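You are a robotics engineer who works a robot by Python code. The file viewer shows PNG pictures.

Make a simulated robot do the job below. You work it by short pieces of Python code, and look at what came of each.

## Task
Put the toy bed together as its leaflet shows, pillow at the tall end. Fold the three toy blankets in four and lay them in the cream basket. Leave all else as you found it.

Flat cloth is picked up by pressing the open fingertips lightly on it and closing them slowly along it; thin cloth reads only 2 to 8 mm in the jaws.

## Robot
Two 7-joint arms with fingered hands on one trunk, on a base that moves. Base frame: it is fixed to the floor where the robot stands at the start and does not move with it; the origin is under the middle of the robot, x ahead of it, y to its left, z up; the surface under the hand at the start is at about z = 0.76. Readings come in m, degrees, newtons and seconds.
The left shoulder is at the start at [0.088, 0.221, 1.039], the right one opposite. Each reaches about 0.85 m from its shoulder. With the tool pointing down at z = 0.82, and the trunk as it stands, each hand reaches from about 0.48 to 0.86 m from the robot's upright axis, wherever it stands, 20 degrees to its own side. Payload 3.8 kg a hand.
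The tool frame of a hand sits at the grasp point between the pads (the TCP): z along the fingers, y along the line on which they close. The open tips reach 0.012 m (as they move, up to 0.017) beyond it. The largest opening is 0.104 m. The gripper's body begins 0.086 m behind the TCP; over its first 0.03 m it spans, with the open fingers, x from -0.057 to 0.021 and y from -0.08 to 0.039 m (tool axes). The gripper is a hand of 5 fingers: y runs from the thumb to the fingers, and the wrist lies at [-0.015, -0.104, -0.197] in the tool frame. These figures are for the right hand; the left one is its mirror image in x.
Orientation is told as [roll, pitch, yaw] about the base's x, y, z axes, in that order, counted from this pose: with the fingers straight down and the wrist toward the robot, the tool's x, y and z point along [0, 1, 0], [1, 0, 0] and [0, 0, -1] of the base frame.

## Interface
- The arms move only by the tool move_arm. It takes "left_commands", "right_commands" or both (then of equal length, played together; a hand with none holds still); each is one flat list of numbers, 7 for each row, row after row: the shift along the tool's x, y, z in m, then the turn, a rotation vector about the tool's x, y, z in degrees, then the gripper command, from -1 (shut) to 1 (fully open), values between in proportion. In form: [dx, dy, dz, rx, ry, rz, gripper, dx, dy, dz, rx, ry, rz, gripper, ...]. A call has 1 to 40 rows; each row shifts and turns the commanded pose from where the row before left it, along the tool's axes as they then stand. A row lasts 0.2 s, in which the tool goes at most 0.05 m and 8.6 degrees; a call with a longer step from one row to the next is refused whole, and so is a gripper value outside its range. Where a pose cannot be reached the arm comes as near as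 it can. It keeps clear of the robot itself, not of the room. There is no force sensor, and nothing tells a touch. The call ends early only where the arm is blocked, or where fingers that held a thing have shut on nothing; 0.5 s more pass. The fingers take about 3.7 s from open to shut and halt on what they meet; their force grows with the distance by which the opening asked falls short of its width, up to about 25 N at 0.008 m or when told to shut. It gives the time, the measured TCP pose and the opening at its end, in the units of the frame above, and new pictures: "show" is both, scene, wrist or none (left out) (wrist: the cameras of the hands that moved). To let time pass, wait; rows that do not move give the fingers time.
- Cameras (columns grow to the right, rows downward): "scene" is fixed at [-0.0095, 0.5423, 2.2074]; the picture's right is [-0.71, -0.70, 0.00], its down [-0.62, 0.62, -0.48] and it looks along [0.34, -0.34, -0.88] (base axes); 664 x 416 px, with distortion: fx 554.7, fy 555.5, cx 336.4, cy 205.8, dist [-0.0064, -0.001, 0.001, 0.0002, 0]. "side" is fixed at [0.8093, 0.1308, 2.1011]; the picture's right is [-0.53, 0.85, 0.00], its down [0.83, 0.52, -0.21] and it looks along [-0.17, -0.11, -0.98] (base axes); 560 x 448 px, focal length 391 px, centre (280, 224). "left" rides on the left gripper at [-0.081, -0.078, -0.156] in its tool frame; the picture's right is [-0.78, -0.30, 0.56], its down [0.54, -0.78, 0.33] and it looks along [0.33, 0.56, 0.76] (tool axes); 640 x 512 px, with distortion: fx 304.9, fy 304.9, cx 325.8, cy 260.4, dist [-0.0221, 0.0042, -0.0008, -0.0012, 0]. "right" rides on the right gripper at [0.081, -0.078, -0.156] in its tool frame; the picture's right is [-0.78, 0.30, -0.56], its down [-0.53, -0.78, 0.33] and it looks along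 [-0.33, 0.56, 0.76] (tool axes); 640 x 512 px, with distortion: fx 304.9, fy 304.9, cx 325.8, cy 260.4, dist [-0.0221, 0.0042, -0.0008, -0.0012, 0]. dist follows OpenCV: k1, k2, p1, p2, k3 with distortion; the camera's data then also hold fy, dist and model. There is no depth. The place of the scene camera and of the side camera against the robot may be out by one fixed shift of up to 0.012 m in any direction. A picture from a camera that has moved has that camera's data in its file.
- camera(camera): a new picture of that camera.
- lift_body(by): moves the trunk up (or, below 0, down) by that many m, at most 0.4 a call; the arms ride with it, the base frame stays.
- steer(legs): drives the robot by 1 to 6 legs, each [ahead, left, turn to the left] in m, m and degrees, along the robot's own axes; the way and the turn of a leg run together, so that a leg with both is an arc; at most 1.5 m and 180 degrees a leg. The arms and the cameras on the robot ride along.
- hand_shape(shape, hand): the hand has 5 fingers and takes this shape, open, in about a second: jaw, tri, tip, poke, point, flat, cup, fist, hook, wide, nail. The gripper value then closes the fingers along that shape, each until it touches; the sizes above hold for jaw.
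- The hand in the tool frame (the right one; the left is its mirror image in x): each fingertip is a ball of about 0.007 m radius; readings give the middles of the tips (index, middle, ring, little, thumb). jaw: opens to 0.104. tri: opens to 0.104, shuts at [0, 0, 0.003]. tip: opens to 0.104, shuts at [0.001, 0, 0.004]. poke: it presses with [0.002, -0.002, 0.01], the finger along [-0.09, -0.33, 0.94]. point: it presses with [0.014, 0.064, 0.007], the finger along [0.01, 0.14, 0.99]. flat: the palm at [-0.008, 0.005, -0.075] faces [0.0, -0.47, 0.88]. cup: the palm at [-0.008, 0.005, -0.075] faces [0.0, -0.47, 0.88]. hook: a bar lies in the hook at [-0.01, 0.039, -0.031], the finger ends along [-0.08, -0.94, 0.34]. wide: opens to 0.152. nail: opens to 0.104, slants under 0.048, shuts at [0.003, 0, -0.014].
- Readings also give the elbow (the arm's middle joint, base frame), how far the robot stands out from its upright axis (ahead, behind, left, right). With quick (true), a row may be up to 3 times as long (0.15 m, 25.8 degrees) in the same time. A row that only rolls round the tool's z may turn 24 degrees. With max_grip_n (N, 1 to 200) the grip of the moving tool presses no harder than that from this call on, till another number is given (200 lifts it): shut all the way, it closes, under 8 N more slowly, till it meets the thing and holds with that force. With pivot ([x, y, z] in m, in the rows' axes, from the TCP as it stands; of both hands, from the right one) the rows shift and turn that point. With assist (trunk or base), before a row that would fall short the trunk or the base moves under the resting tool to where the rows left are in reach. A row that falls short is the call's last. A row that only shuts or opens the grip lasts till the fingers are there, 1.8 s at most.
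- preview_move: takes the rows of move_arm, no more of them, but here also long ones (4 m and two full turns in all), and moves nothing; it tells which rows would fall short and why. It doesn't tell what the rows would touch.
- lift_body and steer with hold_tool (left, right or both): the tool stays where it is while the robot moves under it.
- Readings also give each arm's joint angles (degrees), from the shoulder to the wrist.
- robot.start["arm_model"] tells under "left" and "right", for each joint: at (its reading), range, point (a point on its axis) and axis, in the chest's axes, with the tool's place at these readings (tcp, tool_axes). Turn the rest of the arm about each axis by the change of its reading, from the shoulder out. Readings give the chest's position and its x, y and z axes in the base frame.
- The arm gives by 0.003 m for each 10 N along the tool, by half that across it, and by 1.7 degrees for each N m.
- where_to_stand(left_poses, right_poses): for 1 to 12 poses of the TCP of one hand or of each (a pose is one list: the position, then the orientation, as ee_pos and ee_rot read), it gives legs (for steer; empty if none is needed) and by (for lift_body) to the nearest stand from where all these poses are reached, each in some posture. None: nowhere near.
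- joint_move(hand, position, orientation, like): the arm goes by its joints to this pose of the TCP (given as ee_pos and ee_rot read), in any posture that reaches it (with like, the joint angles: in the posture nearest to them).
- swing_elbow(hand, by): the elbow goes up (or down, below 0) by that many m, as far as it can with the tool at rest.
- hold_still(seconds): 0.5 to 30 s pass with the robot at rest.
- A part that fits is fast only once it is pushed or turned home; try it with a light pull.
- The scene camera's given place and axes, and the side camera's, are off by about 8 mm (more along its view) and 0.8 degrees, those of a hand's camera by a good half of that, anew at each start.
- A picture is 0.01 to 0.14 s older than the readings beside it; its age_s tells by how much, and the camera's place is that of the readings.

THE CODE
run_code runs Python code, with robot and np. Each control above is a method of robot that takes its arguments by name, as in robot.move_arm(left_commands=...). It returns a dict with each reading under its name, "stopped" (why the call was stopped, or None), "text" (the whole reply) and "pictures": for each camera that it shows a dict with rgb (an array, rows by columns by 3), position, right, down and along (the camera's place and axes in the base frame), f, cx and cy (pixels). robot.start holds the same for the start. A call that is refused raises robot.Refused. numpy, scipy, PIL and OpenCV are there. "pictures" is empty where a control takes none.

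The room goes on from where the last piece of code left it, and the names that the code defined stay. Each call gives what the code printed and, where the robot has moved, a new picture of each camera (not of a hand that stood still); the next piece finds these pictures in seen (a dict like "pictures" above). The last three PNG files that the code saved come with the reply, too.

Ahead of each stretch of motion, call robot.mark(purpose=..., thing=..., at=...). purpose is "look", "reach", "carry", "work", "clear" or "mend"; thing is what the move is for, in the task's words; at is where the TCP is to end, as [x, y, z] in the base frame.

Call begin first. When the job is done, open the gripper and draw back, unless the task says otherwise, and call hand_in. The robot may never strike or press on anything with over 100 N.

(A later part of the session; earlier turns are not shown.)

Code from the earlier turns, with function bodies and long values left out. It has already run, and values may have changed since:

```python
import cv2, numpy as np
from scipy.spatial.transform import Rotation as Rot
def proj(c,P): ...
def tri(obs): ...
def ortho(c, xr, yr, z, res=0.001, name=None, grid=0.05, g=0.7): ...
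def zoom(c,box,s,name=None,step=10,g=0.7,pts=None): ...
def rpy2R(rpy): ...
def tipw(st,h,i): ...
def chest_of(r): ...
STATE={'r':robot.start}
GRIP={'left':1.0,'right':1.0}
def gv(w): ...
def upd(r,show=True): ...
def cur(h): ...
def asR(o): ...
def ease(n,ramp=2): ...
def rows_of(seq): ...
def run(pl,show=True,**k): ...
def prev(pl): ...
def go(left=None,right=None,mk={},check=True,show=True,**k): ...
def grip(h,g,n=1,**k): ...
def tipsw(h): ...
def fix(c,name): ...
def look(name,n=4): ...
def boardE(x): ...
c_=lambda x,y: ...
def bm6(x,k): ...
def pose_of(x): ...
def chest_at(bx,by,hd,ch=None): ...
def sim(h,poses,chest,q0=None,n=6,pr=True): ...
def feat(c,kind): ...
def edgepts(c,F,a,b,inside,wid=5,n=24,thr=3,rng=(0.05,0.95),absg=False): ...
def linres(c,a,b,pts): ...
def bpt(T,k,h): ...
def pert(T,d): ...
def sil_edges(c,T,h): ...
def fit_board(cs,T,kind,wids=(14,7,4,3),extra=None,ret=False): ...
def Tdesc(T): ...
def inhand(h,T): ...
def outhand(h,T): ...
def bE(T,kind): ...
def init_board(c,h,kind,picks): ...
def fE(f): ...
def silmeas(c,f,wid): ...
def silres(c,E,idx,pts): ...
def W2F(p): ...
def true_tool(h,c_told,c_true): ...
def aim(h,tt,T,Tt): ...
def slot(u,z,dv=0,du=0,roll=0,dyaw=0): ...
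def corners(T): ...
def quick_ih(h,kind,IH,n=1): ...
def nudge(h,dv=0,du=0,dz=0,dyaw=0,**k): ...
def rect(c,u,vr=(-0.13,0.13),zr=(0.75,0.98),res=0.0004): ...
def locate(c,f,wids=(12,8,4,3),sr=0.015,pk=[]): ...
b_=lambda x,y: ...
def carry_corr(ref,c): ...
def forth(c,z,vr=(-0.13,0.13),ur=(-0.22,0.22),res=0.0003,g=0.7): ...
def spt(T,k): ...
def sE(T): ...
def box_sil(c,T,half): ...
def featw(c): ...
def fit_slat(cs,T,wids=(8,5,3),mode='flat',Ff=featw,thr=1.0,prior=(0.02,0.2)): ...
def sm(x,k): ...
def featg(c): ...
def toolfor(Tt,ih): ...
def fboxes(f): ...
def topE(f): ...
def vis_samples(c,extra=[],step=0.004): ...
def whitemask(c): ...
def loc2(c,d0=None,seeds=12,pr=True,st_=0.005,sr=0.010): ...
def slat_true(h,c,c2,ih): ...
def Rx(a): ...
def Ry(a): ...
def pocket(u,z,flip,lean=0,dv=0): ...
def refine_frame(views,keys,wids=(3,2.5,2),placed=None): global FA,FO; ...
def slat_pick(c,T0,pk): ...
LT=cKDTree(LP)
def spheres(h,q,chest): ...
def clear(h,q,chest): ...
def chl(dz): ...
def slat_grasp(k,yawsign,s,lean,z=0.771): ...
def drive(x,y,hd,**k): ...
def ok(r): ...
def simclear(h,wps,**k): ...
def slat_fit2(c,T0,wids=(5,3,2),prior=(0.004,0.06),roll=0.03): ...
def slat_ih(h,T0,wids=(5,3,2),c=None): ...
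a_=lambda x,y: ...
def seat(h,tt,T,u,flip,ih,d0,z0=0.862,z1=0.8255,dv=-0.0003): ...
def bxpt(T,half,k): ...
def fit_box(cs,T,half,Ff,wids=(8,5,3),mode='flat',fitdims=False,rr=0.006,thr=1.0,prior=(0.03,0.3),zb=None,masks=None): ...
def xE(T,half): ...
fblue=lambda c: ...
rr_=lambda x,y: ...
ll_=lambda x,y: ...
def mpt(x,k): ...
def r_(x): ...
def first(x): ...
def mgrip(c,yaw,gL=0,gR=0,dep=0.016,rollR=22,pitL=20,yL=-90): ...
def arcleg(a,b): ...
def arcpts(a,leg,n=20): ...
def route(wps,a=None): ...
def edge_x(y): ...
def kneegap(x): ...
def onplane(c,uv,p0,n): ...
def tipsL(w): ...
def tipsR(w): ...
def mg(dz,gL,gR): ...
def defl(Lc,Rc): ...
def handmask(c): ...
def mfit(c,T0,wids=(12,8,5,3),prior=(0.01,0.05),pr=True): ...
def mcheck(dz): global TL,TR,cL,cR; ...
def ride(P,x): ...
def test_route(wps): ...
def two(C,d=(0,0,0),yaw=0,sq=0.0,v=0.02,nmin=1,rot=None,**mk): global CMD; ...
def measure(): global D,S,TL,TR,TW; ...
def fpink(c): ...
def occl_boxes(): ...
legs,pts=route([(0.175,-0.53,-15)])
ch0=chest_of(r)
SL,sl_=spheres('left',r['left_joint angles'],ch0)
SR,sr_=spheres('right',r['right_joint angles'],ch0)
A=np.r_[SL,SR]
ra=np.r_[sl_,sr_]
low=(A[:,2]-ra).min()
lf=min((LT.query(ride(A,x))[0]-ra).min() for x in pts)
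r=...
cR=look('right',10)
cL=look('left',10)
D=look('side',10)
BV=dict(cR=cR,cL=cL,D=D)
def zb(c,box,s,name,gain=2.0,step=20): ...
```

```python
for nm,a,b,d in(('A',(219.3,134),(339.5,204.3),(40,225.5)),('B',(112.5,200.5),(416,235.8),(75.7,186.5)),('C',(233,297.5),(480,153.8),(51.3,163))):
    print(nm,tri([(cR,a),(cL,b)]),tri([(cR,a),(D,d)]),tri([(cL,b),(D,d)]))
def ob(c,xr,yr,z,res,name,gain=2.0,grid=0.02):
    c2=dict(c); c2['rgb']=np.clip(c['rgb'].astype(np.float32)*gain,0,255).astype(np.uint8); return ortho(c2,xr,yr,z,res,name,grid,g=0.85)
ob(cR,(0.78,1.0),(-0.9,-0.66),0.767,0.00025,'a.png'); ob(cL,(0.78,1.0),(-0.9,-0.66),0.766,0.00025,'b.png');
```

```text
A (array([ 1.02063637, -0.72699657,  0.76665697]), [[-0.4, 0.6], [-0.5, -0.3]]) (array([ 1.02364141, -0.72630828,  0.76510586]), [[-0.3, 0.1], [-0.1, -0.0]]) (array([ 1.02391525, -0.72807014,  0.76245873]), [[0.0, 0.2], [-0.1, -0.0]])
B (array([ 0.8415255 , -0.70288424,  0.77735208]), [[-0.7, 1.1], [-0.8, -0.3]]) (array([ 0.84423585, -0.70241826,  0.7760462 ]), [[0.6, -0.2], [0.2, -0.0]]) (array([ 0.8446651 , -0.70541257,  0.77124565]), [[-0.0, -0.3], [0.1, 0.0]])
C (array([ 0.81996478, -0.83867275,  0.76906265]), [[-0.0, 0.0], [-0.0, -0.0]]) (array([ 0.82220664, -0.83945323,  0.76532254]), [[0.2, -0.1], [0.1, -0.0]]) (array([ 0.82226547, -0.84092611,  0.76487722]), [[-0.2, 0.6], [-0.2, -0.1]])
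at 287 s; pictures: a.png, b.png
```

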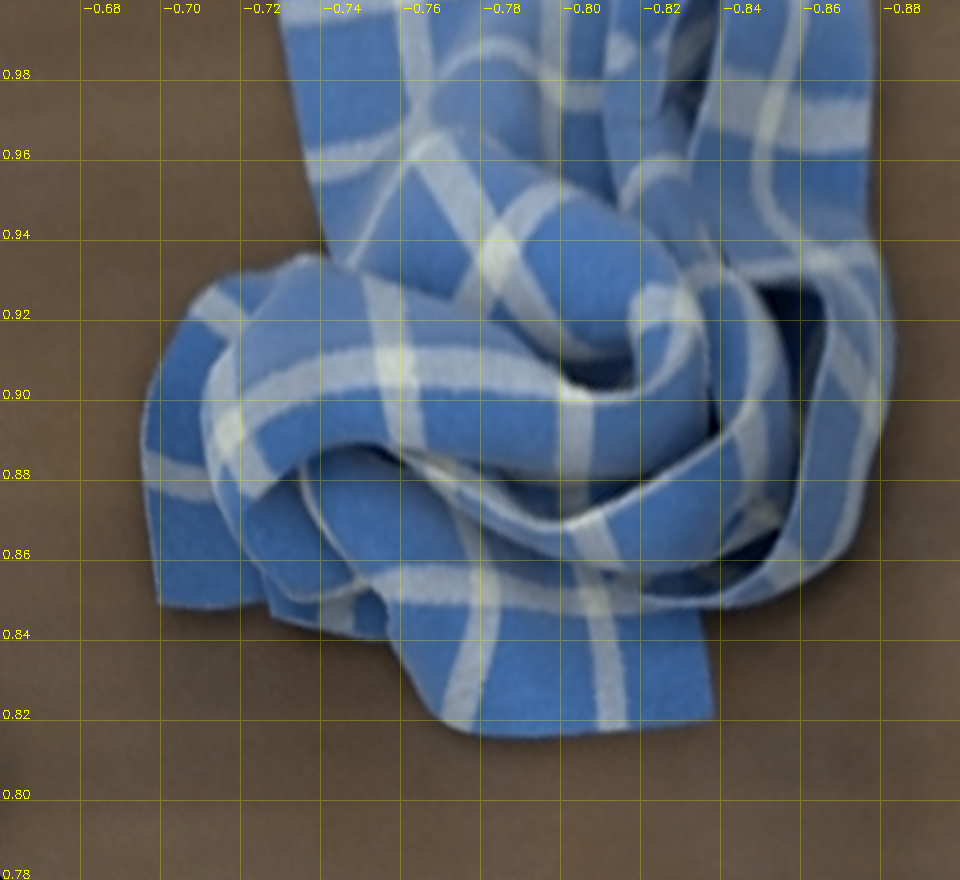

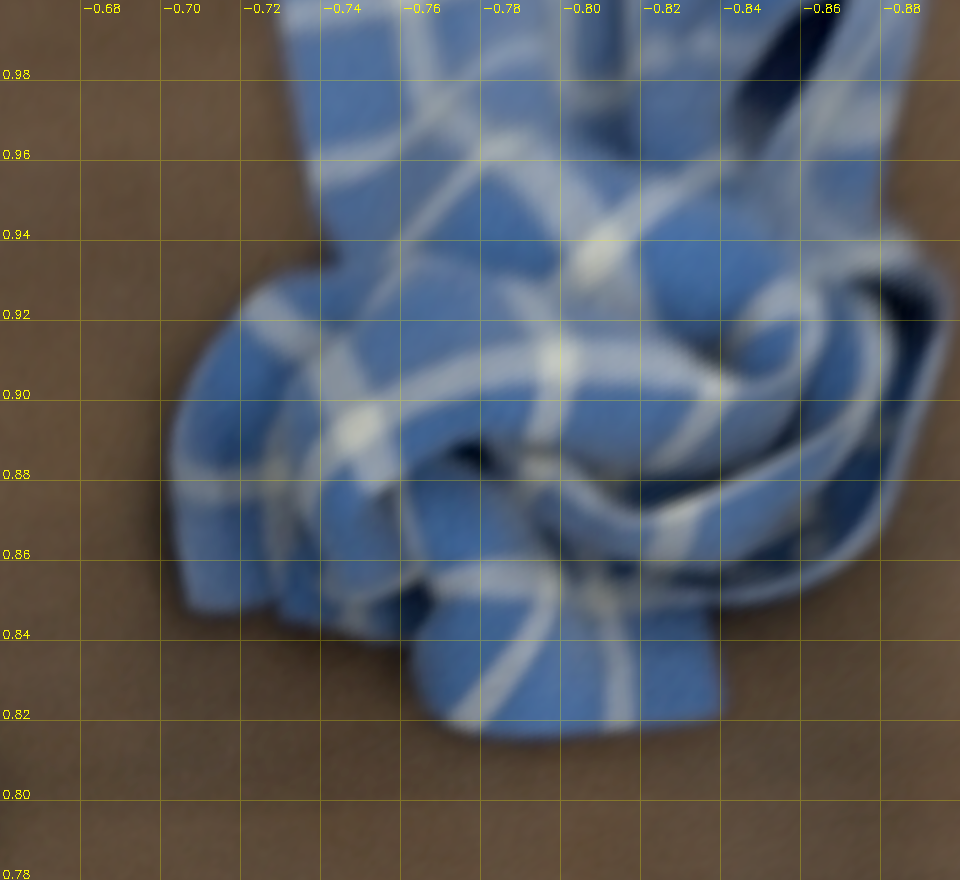

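```python
ob(D,(0.78,1.0),(-0.9,-0.66),0.765,0.00025,'a.png',1.6);
for nm,a,b in(('wall stripe',(260,276),(446,129)),('cross near C',(218.5,261.5),(450,171.5)),('cross2',(195,245),(444,179)),('edge stripe1',(209,288),(473,170.5)),('edge stripe2',(170,266),(459,196)),('B stripe',(132,178),(396,232)),('B stripe2',(168,165),(380,215)),('heap cross',(157,186),(404,204))):
    print(nm,tri([(cR,a),(cL,b)]))
```

```text
wall stripe (array([ 0.8476341 , -0.84584409,  0.80441403]), [[3.8, -10.1], [8.3, 1.6]])
cross near C (array([ 0.84863729, -0.80883671,  0.76834421]), [[-0.1, 0.2], [-0.2, -0.1]])
cross2 (array([ 0.83595924, -0.7815465 ,  0.79112684]), [[-0.5, 0.8], [-0.7, -0.2]])
edge stripe1 (array([ 0.81820714, -0.81387959,  0.76694875]), [[0.2, -0.3], [0.3, 0.1]])
edge stripe2 (array([ 0.81776625, -0.77319243,  0.76878839]), [[0.0, -0.0], [0.0, 0.0]])
B stripe (array([ 0.87293432, -0.70047667,  0.77844135]), [[-0.9, 1.5], [-1.1, -0.5]])
B stripe2 (array([ 0.9065472 , -0.71611302,  0.78586456]), [[-0.5, 0.8], [-0.6, -0.3]])
heap cross (array([ 0.85828929, -0.7281516 ,  0.80857057]), [[-0.3, 0.5], [-0.4, -0.2]])
at 287 s; pictures: a.png
```

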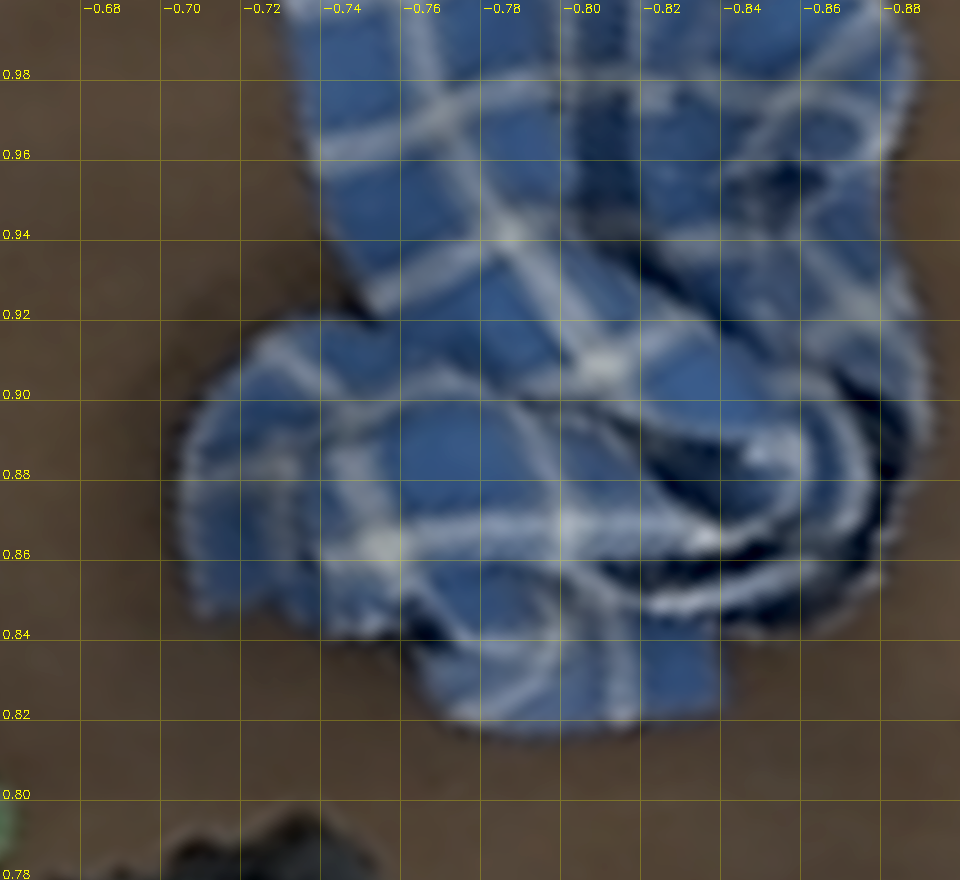

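```python
robot.mark(purpose='reach',thing='blue blanket',at=[0.826,-0.826,0.771])
r=ok(upd(robot.hand_shape(shape='tip',hand='right'),False)); GRIP['right']=1.0
print(r['right_fingertips'],r['right_gripper_width'])
OC=[-12,0,62]; pC=np.array([0.826,-0.8255,0.79])
wr=[([0.80,-0.845,0.85],[-8,-3,45],gv(0.028)),(pC,OC,None,0.02)]
sim('right',[(pC-[0,0,0.02],OC)],chest_of(r))
r=ok(go(right=wr,nmin=13))
print(r['right_fingertips'],[tipw(r,'right',i).round(4) for i in(0,4)])
cR=look('right',6); cL=look('left',6)
zb(cR,(220,220,420,420),4.5,'a.png'); zb(cL,(380,60,560,240),5,'b.png')
```

```text
[[0.0011, 0.0567, 0.003], [-0.0083, -0.003, -0.0447], [-0.025, -0.0072, -0.0542], [-0.0372, -0.0083, -0.0606], [0.0001, -0.0588, 0.0019]] 0.1004
right [ 0.826 -0.826  0.77 ] [-12.   0.  62.] q [ 80.  23. -51.  57.  80. -68. -62.] err 0.0 0.0 elb [ 0.43 -0.92  0.94] wr [ 0.75 -0.91  0.97]
13 rows: ['every row is in reach']
t 290.6 stopped: None base [0.1764, -0.529, -14.9] chest [0.2215, -0.5424, 1.0516]
  left [0.7432, -0.5747, 0.9578] [0.4, -7.8, -35.1] w 0.0457 q [106.2, 52.8, -73.5, 117.3, 66.2, -73.0, 46.0] elb [0.563, -0.182, 1.051]
  right [0.8261, -0.8252, 0.7906] [-12.0, 0.1, 62.0] w 0.0299 q [79.6, 22.2, -46.0, 57.7, 75.9, -72.2, -60.5] elb [0.428, -0.9199, 0.9371]
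   ["right joints allow a turn about the tool's z of: [170.0, -20.0]"]
[[-0.0003, 0.0213, 0.0039], [-0.0087, -0.0033, -0.0471], [-0.025, -0.0072, -0.0542], [-0.0359, -0.0076, -0.0602], [0.0002, -0.0219, 0.0031]] [array([ 0.8371, -0.8069,  0.7868]), array([ 0.8162, -0.8448,  0.7876])]
at 291 s; pictures: scene, right, side, a.png, b.png
```

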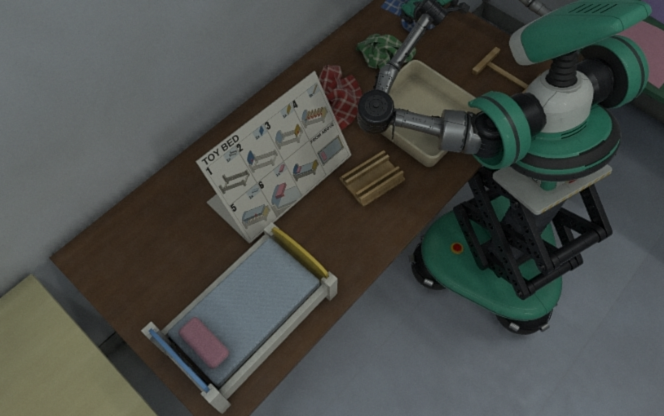

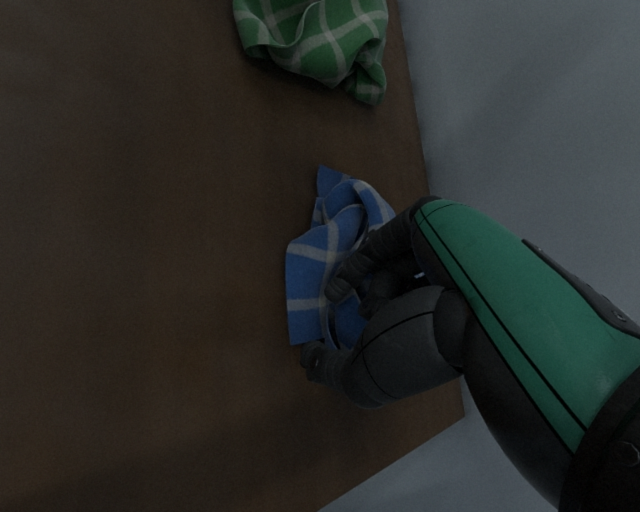

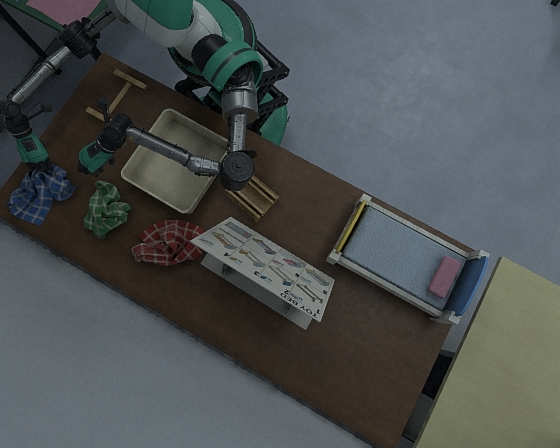

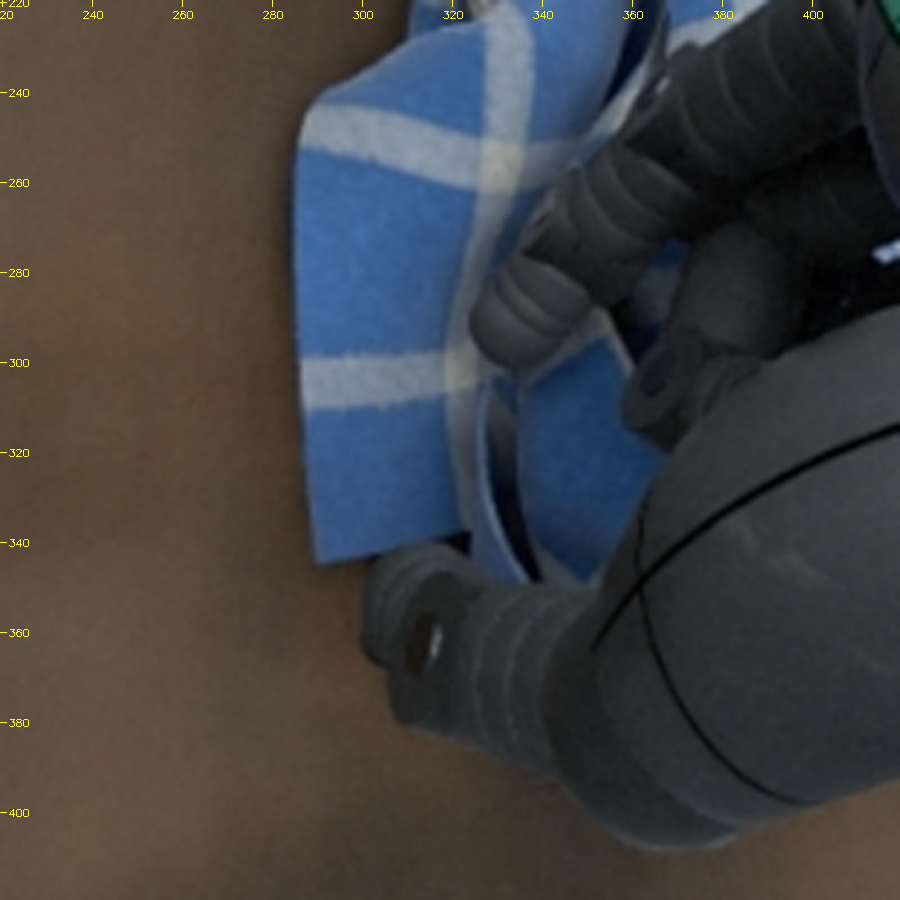

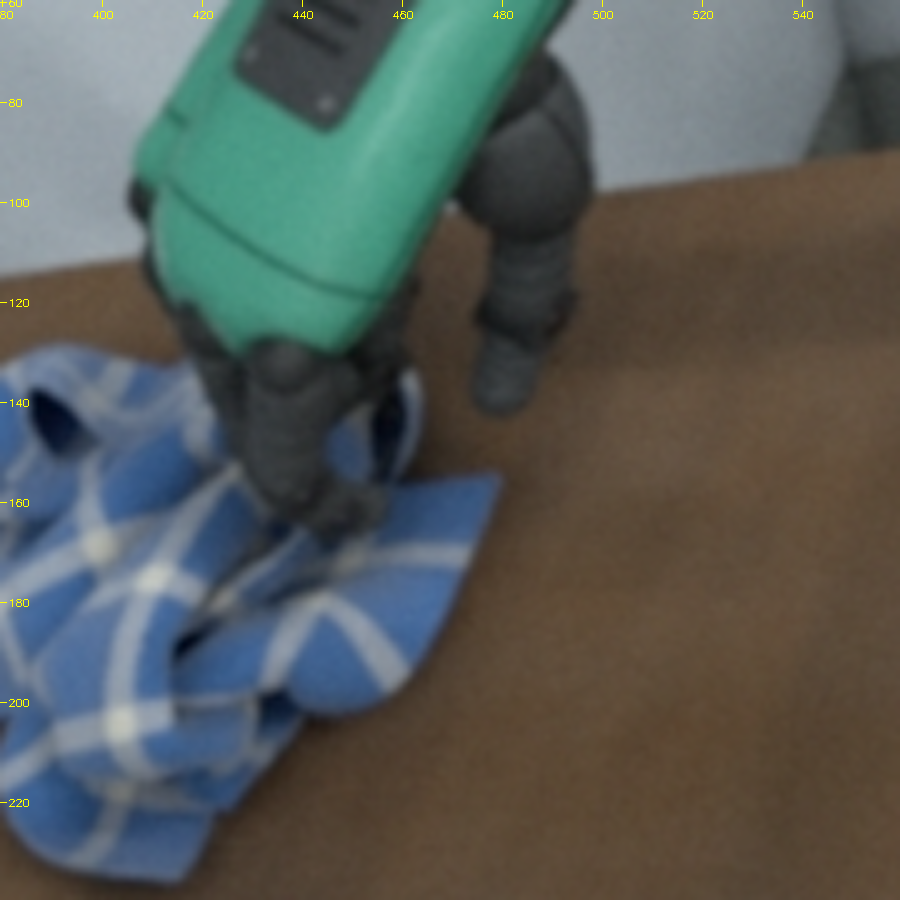

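```python
for nm,a,b in(('C',(290,344.5),(479.5,154)),('thumb',(311,353),(480,136)),('index',(336,290),(451,162)),('stripe1',(286.5,304.5),(473,170.5))):
    print(nm,tri([(cR,a),(cL,b)]))
for i in(0,4): print(proj(cR,tipw(r,'right',i)[None]),proj(cL,tipw(r,'right',i)[None]))
print(tri([(cR,(290,344.5)),(BV['cR'],(233,297.5))]))
```

```text
C (array([ 0.8191242 , -0.83939764,  0.76835915]), [[1.6, 0.2], [0.7, 0.4]])
thumb (array([ 0.8131925 , -0.84467246,  0.79531966]), [[2.8, 0.5], [1.0, 0.8]])
index (array([ 0.83601235, -0.80679134,  0.79340426]), [[-0.0, -0.0], [-0.0, -0.0]])
stripe1 (array([ 0.81683698, -0.81411409,  0.76766785]), [[1.0, 0.1], [0.4, 0.3]])
[[329.81184323 291.84392382]] [[451.94070443 165.1196379 ]]
[[308.61898582 353.45269712]] [[480.30003982 141.04009872]]
(array([ 0.82382521, -0.83961152,  0.76131172]), [[0.6, 0.6], [-0.5, 0.1]])
at 291 s; pictures: none, as the robot has not moved
```

```python
pC=np.array([0.8265,-0.8225,0.7695]); RC=rpy2R(OC)
r=ok(go(right=[(pC,RC,None,0.007)],check=False,show=False))
def d1(h,p,R):
    r=STATE['r']; q,Q=cur(h); print(h,'dp',((q-p)*1000).round(1),'dR',Rot.from_matrix(Q@R.T).as_rotvec(degrees=True).round(1),'w',r[h+'_gripper_width'],'tips',(np.array(r[h+'_fingertips'])[[0,4]]*1000).round(1).tolist())
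d1('right',pC,RC)
cR=look('right',6); cL=look('left',6)
zb(cR,(240,240,400,400),5,'a.png'); zb(cL,(400,100,520,220),7,'b.png')
```

```text
right dp [-0.1  0.3  0.4] dR [-0.   0.  -0.1] w 0.0295 tips [[0.6, 19.6, 3.1], [0.4, -21.1, 2.6]]
at 292 s; pictures: scene, right, side, a.png, b.png
```

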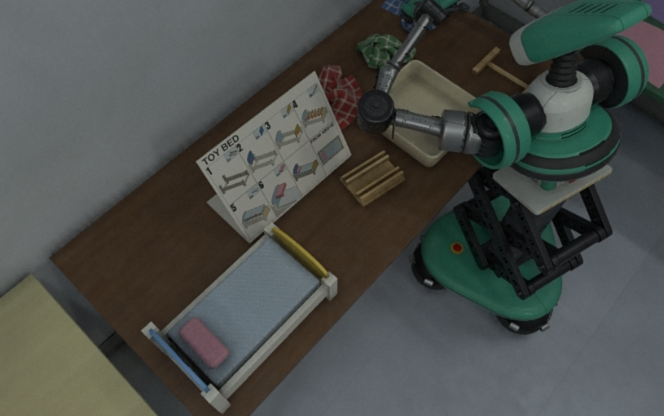

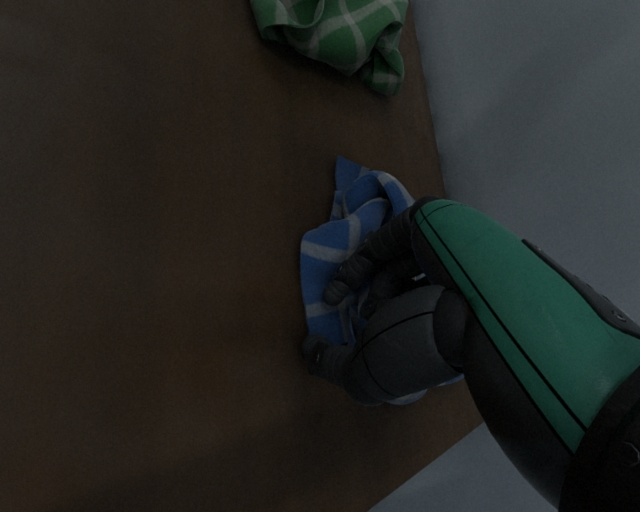

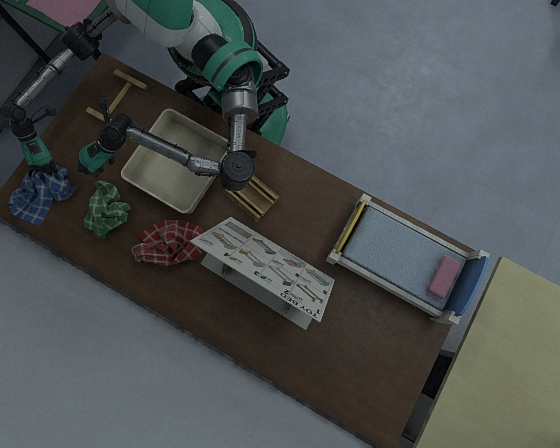

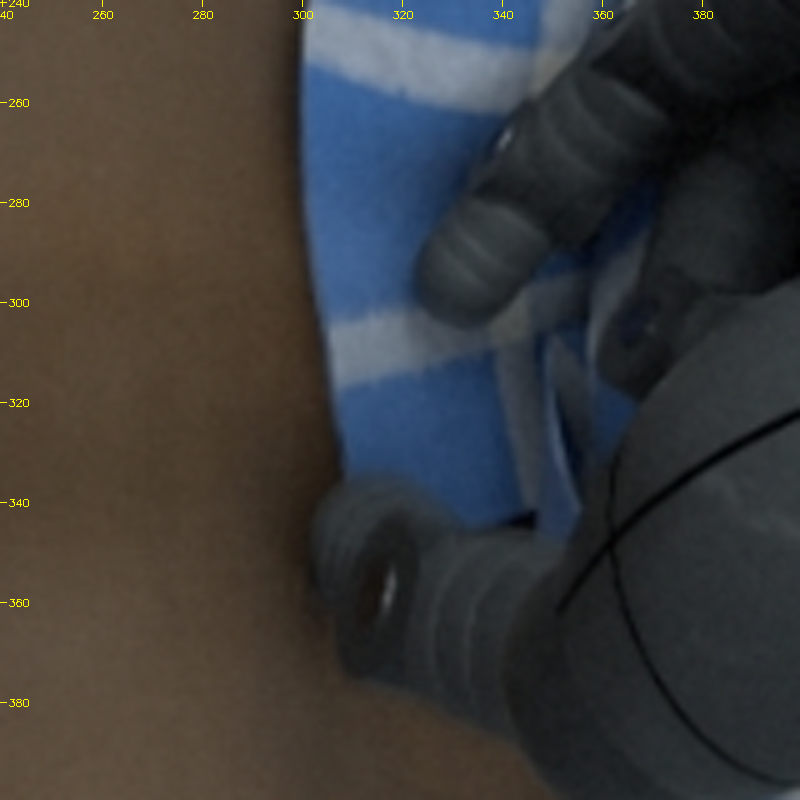

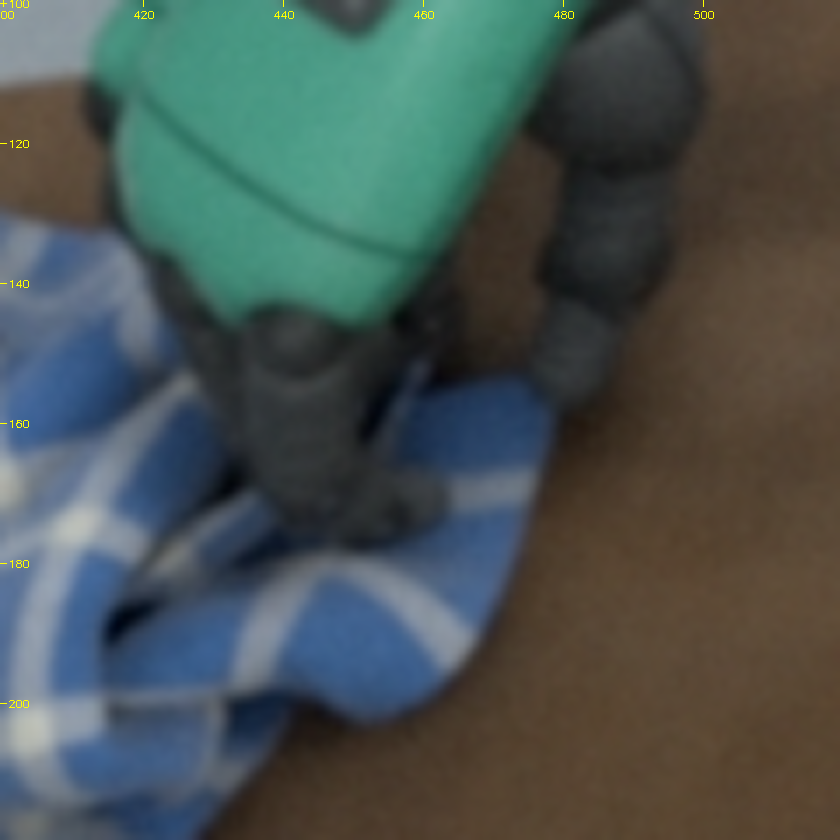

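```python
r=robot.move_arm(right_commands=[0,0,0,0,0,0,gv(0.018), 0,0,0,0,0,0,gv(0.008), 0,0,0,0,0,0,-1, 0,0,0,0,0,0,-1],max_grip_n=14); GRIP['right']=-1; upd(r,False); print(r['stopped'])
d1('right',pC,RC)
c1=look('right',4); l1=look('left',4)
robot.mark(purpose='work',thing='blue blanket',at=[0.815,-0.835,0.80])
pC2=pC+[-0.008,-0.008,0.028]
r=go(right=[(pC2,RC,None,0.008)],start={'right':(pC,RC)},check=False,show=False); print(r['stopped']); d1('right',pC2,RC)
cR=look('right',6); cL=look('left',6)
zb(c1,(240,240,400,400),5,'a.png'); zb(cR,(240,240,400,400),5,'b.png'); zb(cL,(380,80,540,240),5.5,'c.png')
```

```text
None
right dp [ 0.2  0.4 -0.3] dR [-0.   0.  -0.1] w 0.013 tips [[2.1, 6.5, 1.2], [1.5, -5.2, -0.7]]
stopped in row 5 (right hand): the held thing left the tool; the commanded pose is now the measured one
right dp [-0.5 -0.3 -0.3] dR [-0.   0.  -0.1] w 0.0 tips [[1.2, 5.4, 4.0], [-0.3, -4.9, 2.3]]
at 296 s; pictures: scene, right, side, a.png, b.png, c.png
```

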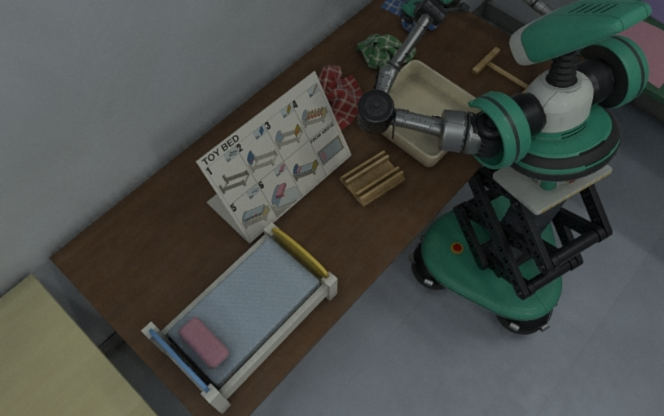

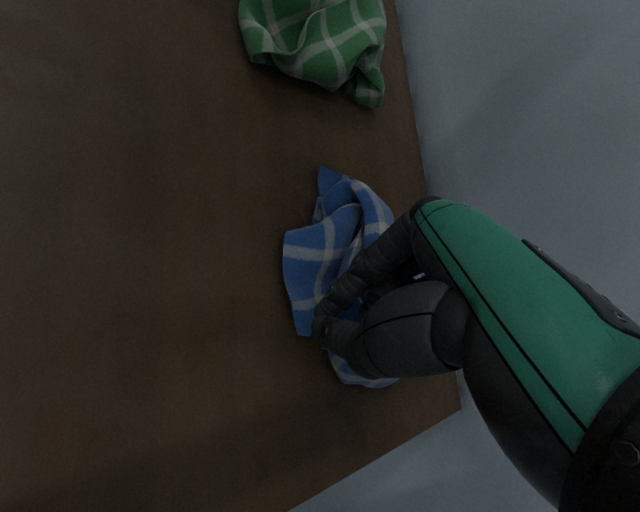

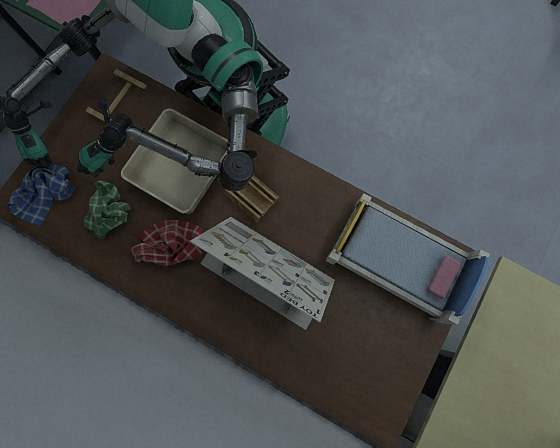

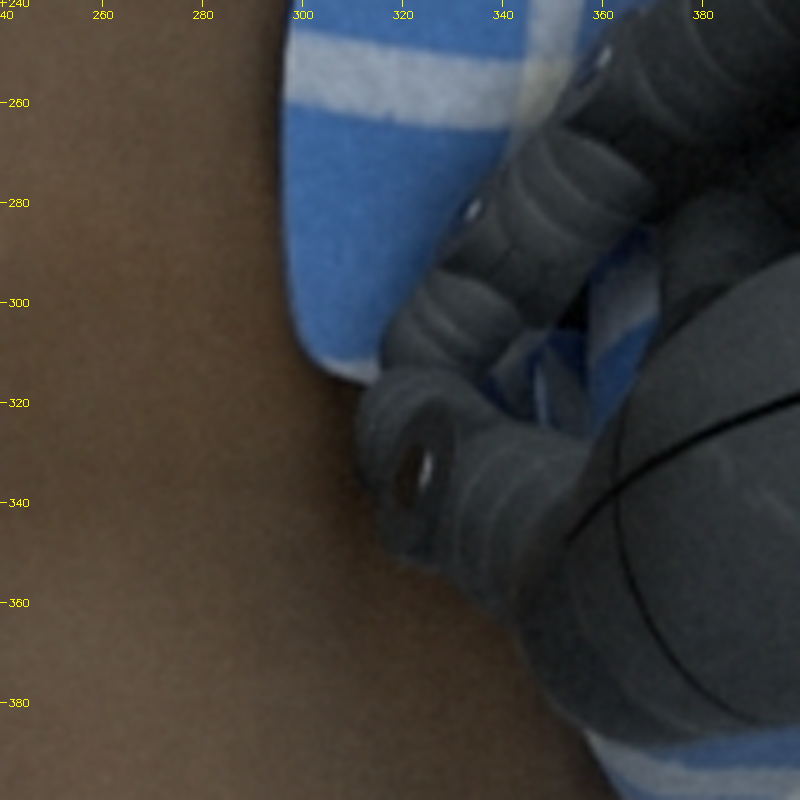

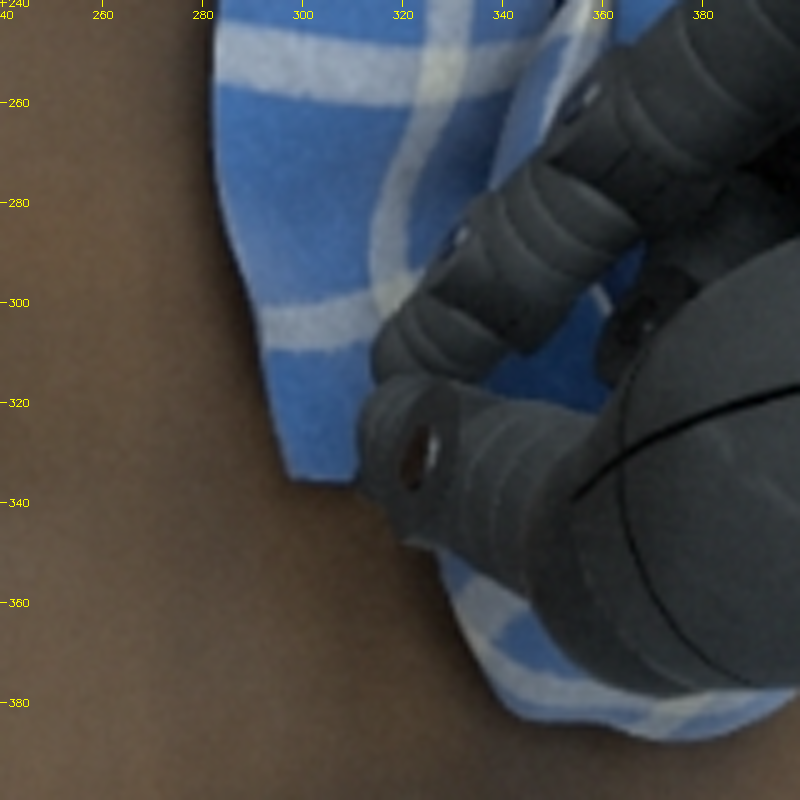

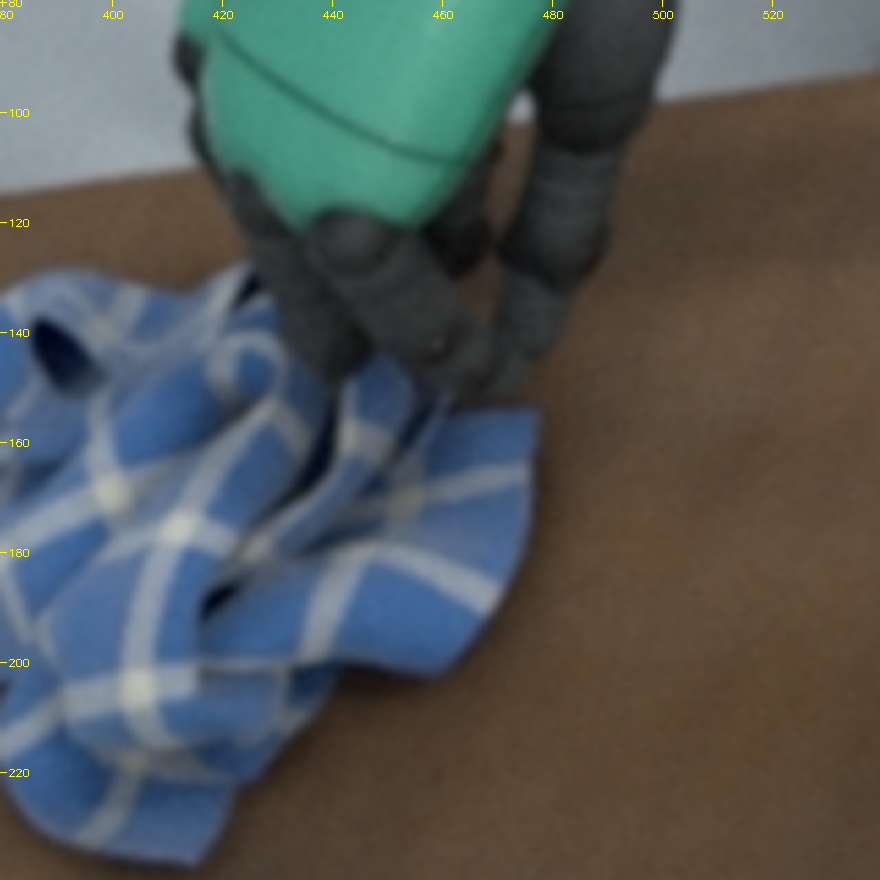

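```python
for nm,a,b in(('C',(297.5,335),(477.5,154)),('stripe1',(291,305),(476,166.5)),('stripe2',(282,250),(468,189)),('cross1',(318,299),(452,170)),('cross2',(327,254),(446,179.5))):
    print(nm,tri([(cR,a),(cL,b)]))
ob(cR,(0.78,0.92),(-0.88,-0.68),0.768,0.0002,'a.png');
```

```text
C (array([ 0.82167522, -0.83884779,  0.76903449]), [[1.2, 0.2], [0.5, 0.4]])
stripe1 (array([ 0.81491813, -0.81901167,  0.77007524]), [[0.2, 0.0], [0.1, 0.1]])
stripe2 (array([ 0.80691813, -0.78258155,  0.77293248]), [[1.6, 0.2], [0.8, 0.5]])
cross1 (array([ 0.84578315, -0.81272121,  0.76635607]), [[2.2, 0.4], [1.0, 0.8]])
cross2 (array([ 0.83396159, -0.78412389,  0.78749569]), [[0.0, 0.0], [0.0, 0.0]])
at 296 s; pictures: a.png
```

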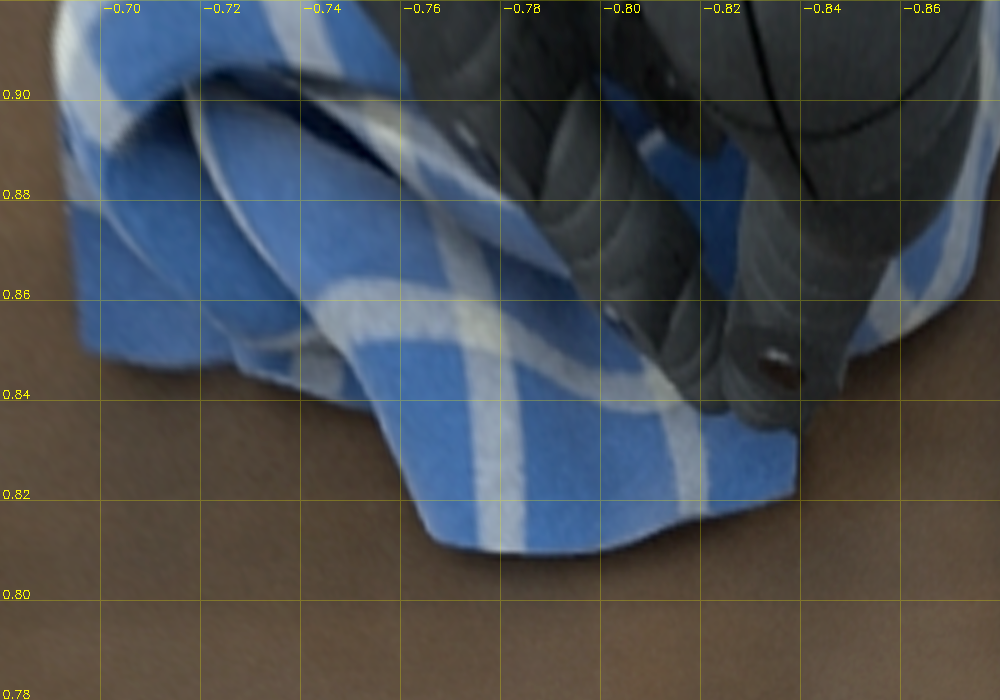

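```python
robot.mark(purpose='mend',thing='blue blanket',at=[0.829,-0.807,0.768])
OC=[-12,0,85]; RC=rpy2R(OC); pC=np.array([0.8285,-0.8065,0.768])
r=ok(go(right=[(pC+[-0.002,-0.002,0.03],RC,gv(0.041))],nmin=8,show=False))
r=ok(go(right=[(pC,RC,None,0.008)],check=False,show=False)); d1('right',pC,RC)
cR=look('right',6); cL=look('left',6)
zb(cR,(240,220,400,400),5,'a.png'); zb(cL,(400,100,520,220),7,'b.png')
```

```text
8 rows: ['every row is in reach']
right dp [0.6 0.8 2.3] dR [ 0.3 -0.1  0.1] w 0.0403 tips [[0.1, 27.8, 3.9], [0.4, -28.4, 2.9]]
at 299 s; pictures: scene, right, side, a.png, b.png
```

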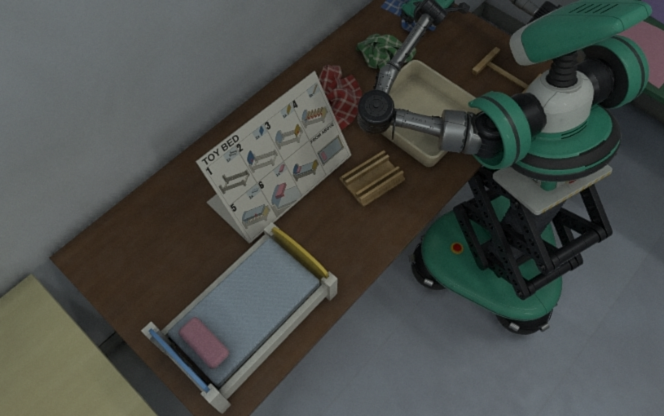

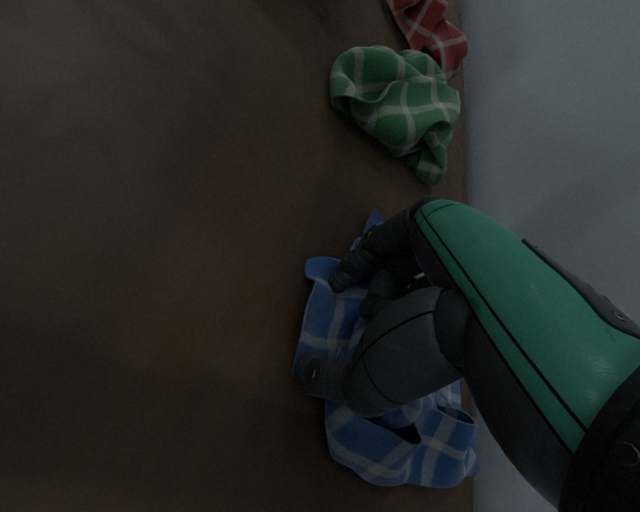

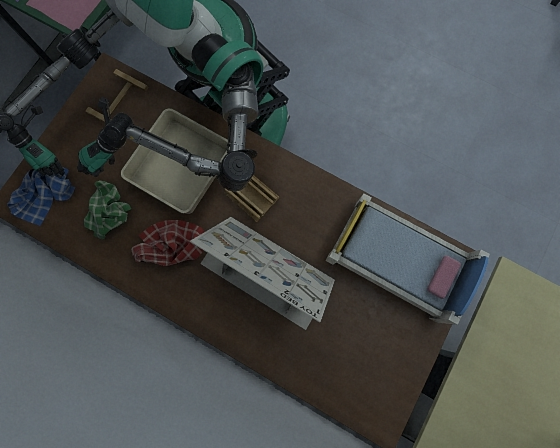

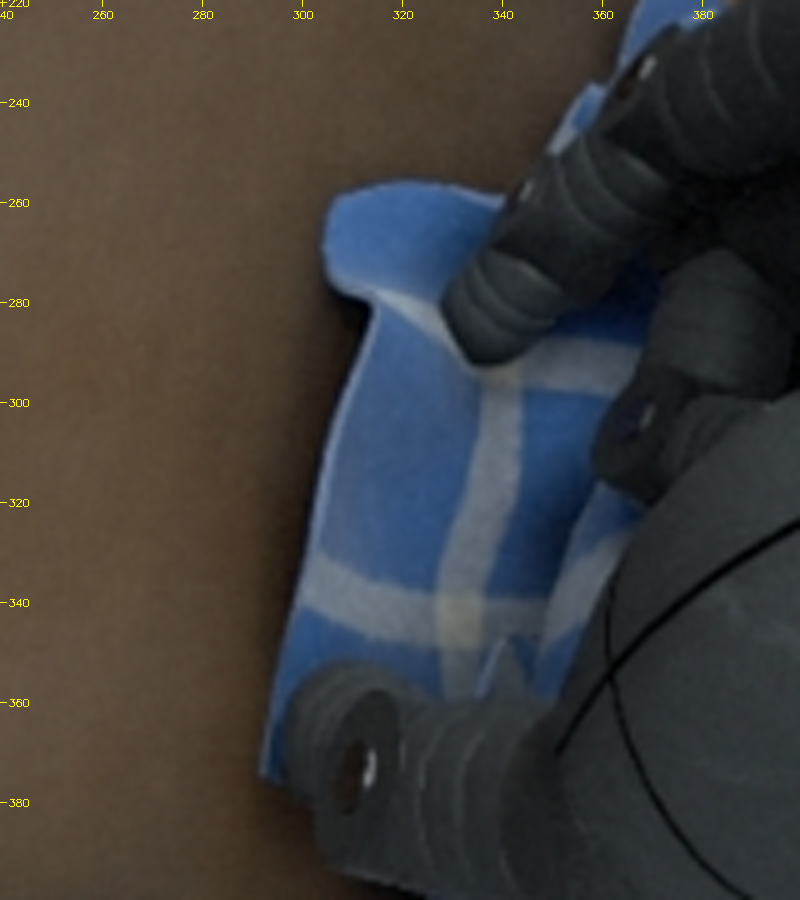

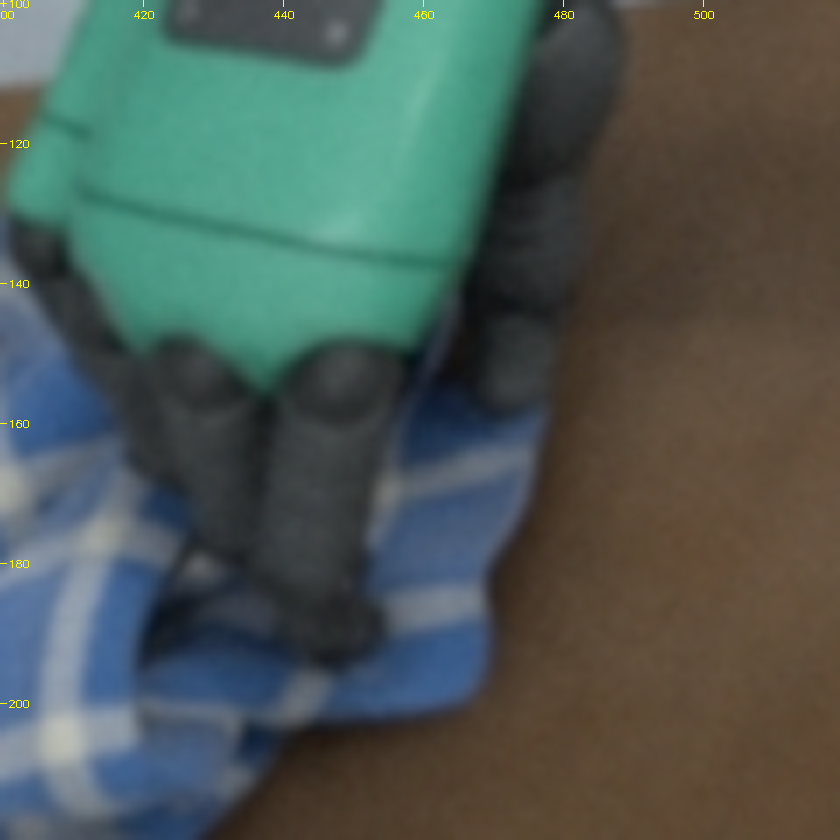

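```python
def pinch(hs,n=9,force=14):
    hs=[hs] if isinstance(hs,str) else hs
    r=robot.move_arm(**{h+'_commands':sum([[0,0,0,0,0,0,float(g)] for g in list(np.linspace(GRIP[h],-1,n+1)[1:])+[-1]],[]) for h in hs},max_grip_n=force)
    for h in hs: GRIP[h]=-1
    return upd(r,False)
r=pinch('right'); print(r['stopped'],r['time']); d1('right',pC,RC)
cR=look('right',6); cL=look('left',6)
zb(cR,(240,220,400,400),5,'a.png'); zb(cL,(400,100,520,220),7,'b.png')
```

```text
None 302.5
right dp [0.3 0.6 1.7] dR [-0.1  0.2  0.1] w 0.009 tips [[2.7, 7.8, 2.2], [0.2, -6.3, 1.0]]
at 303 s; pictures: scene, right, side, a.png, b.png
```

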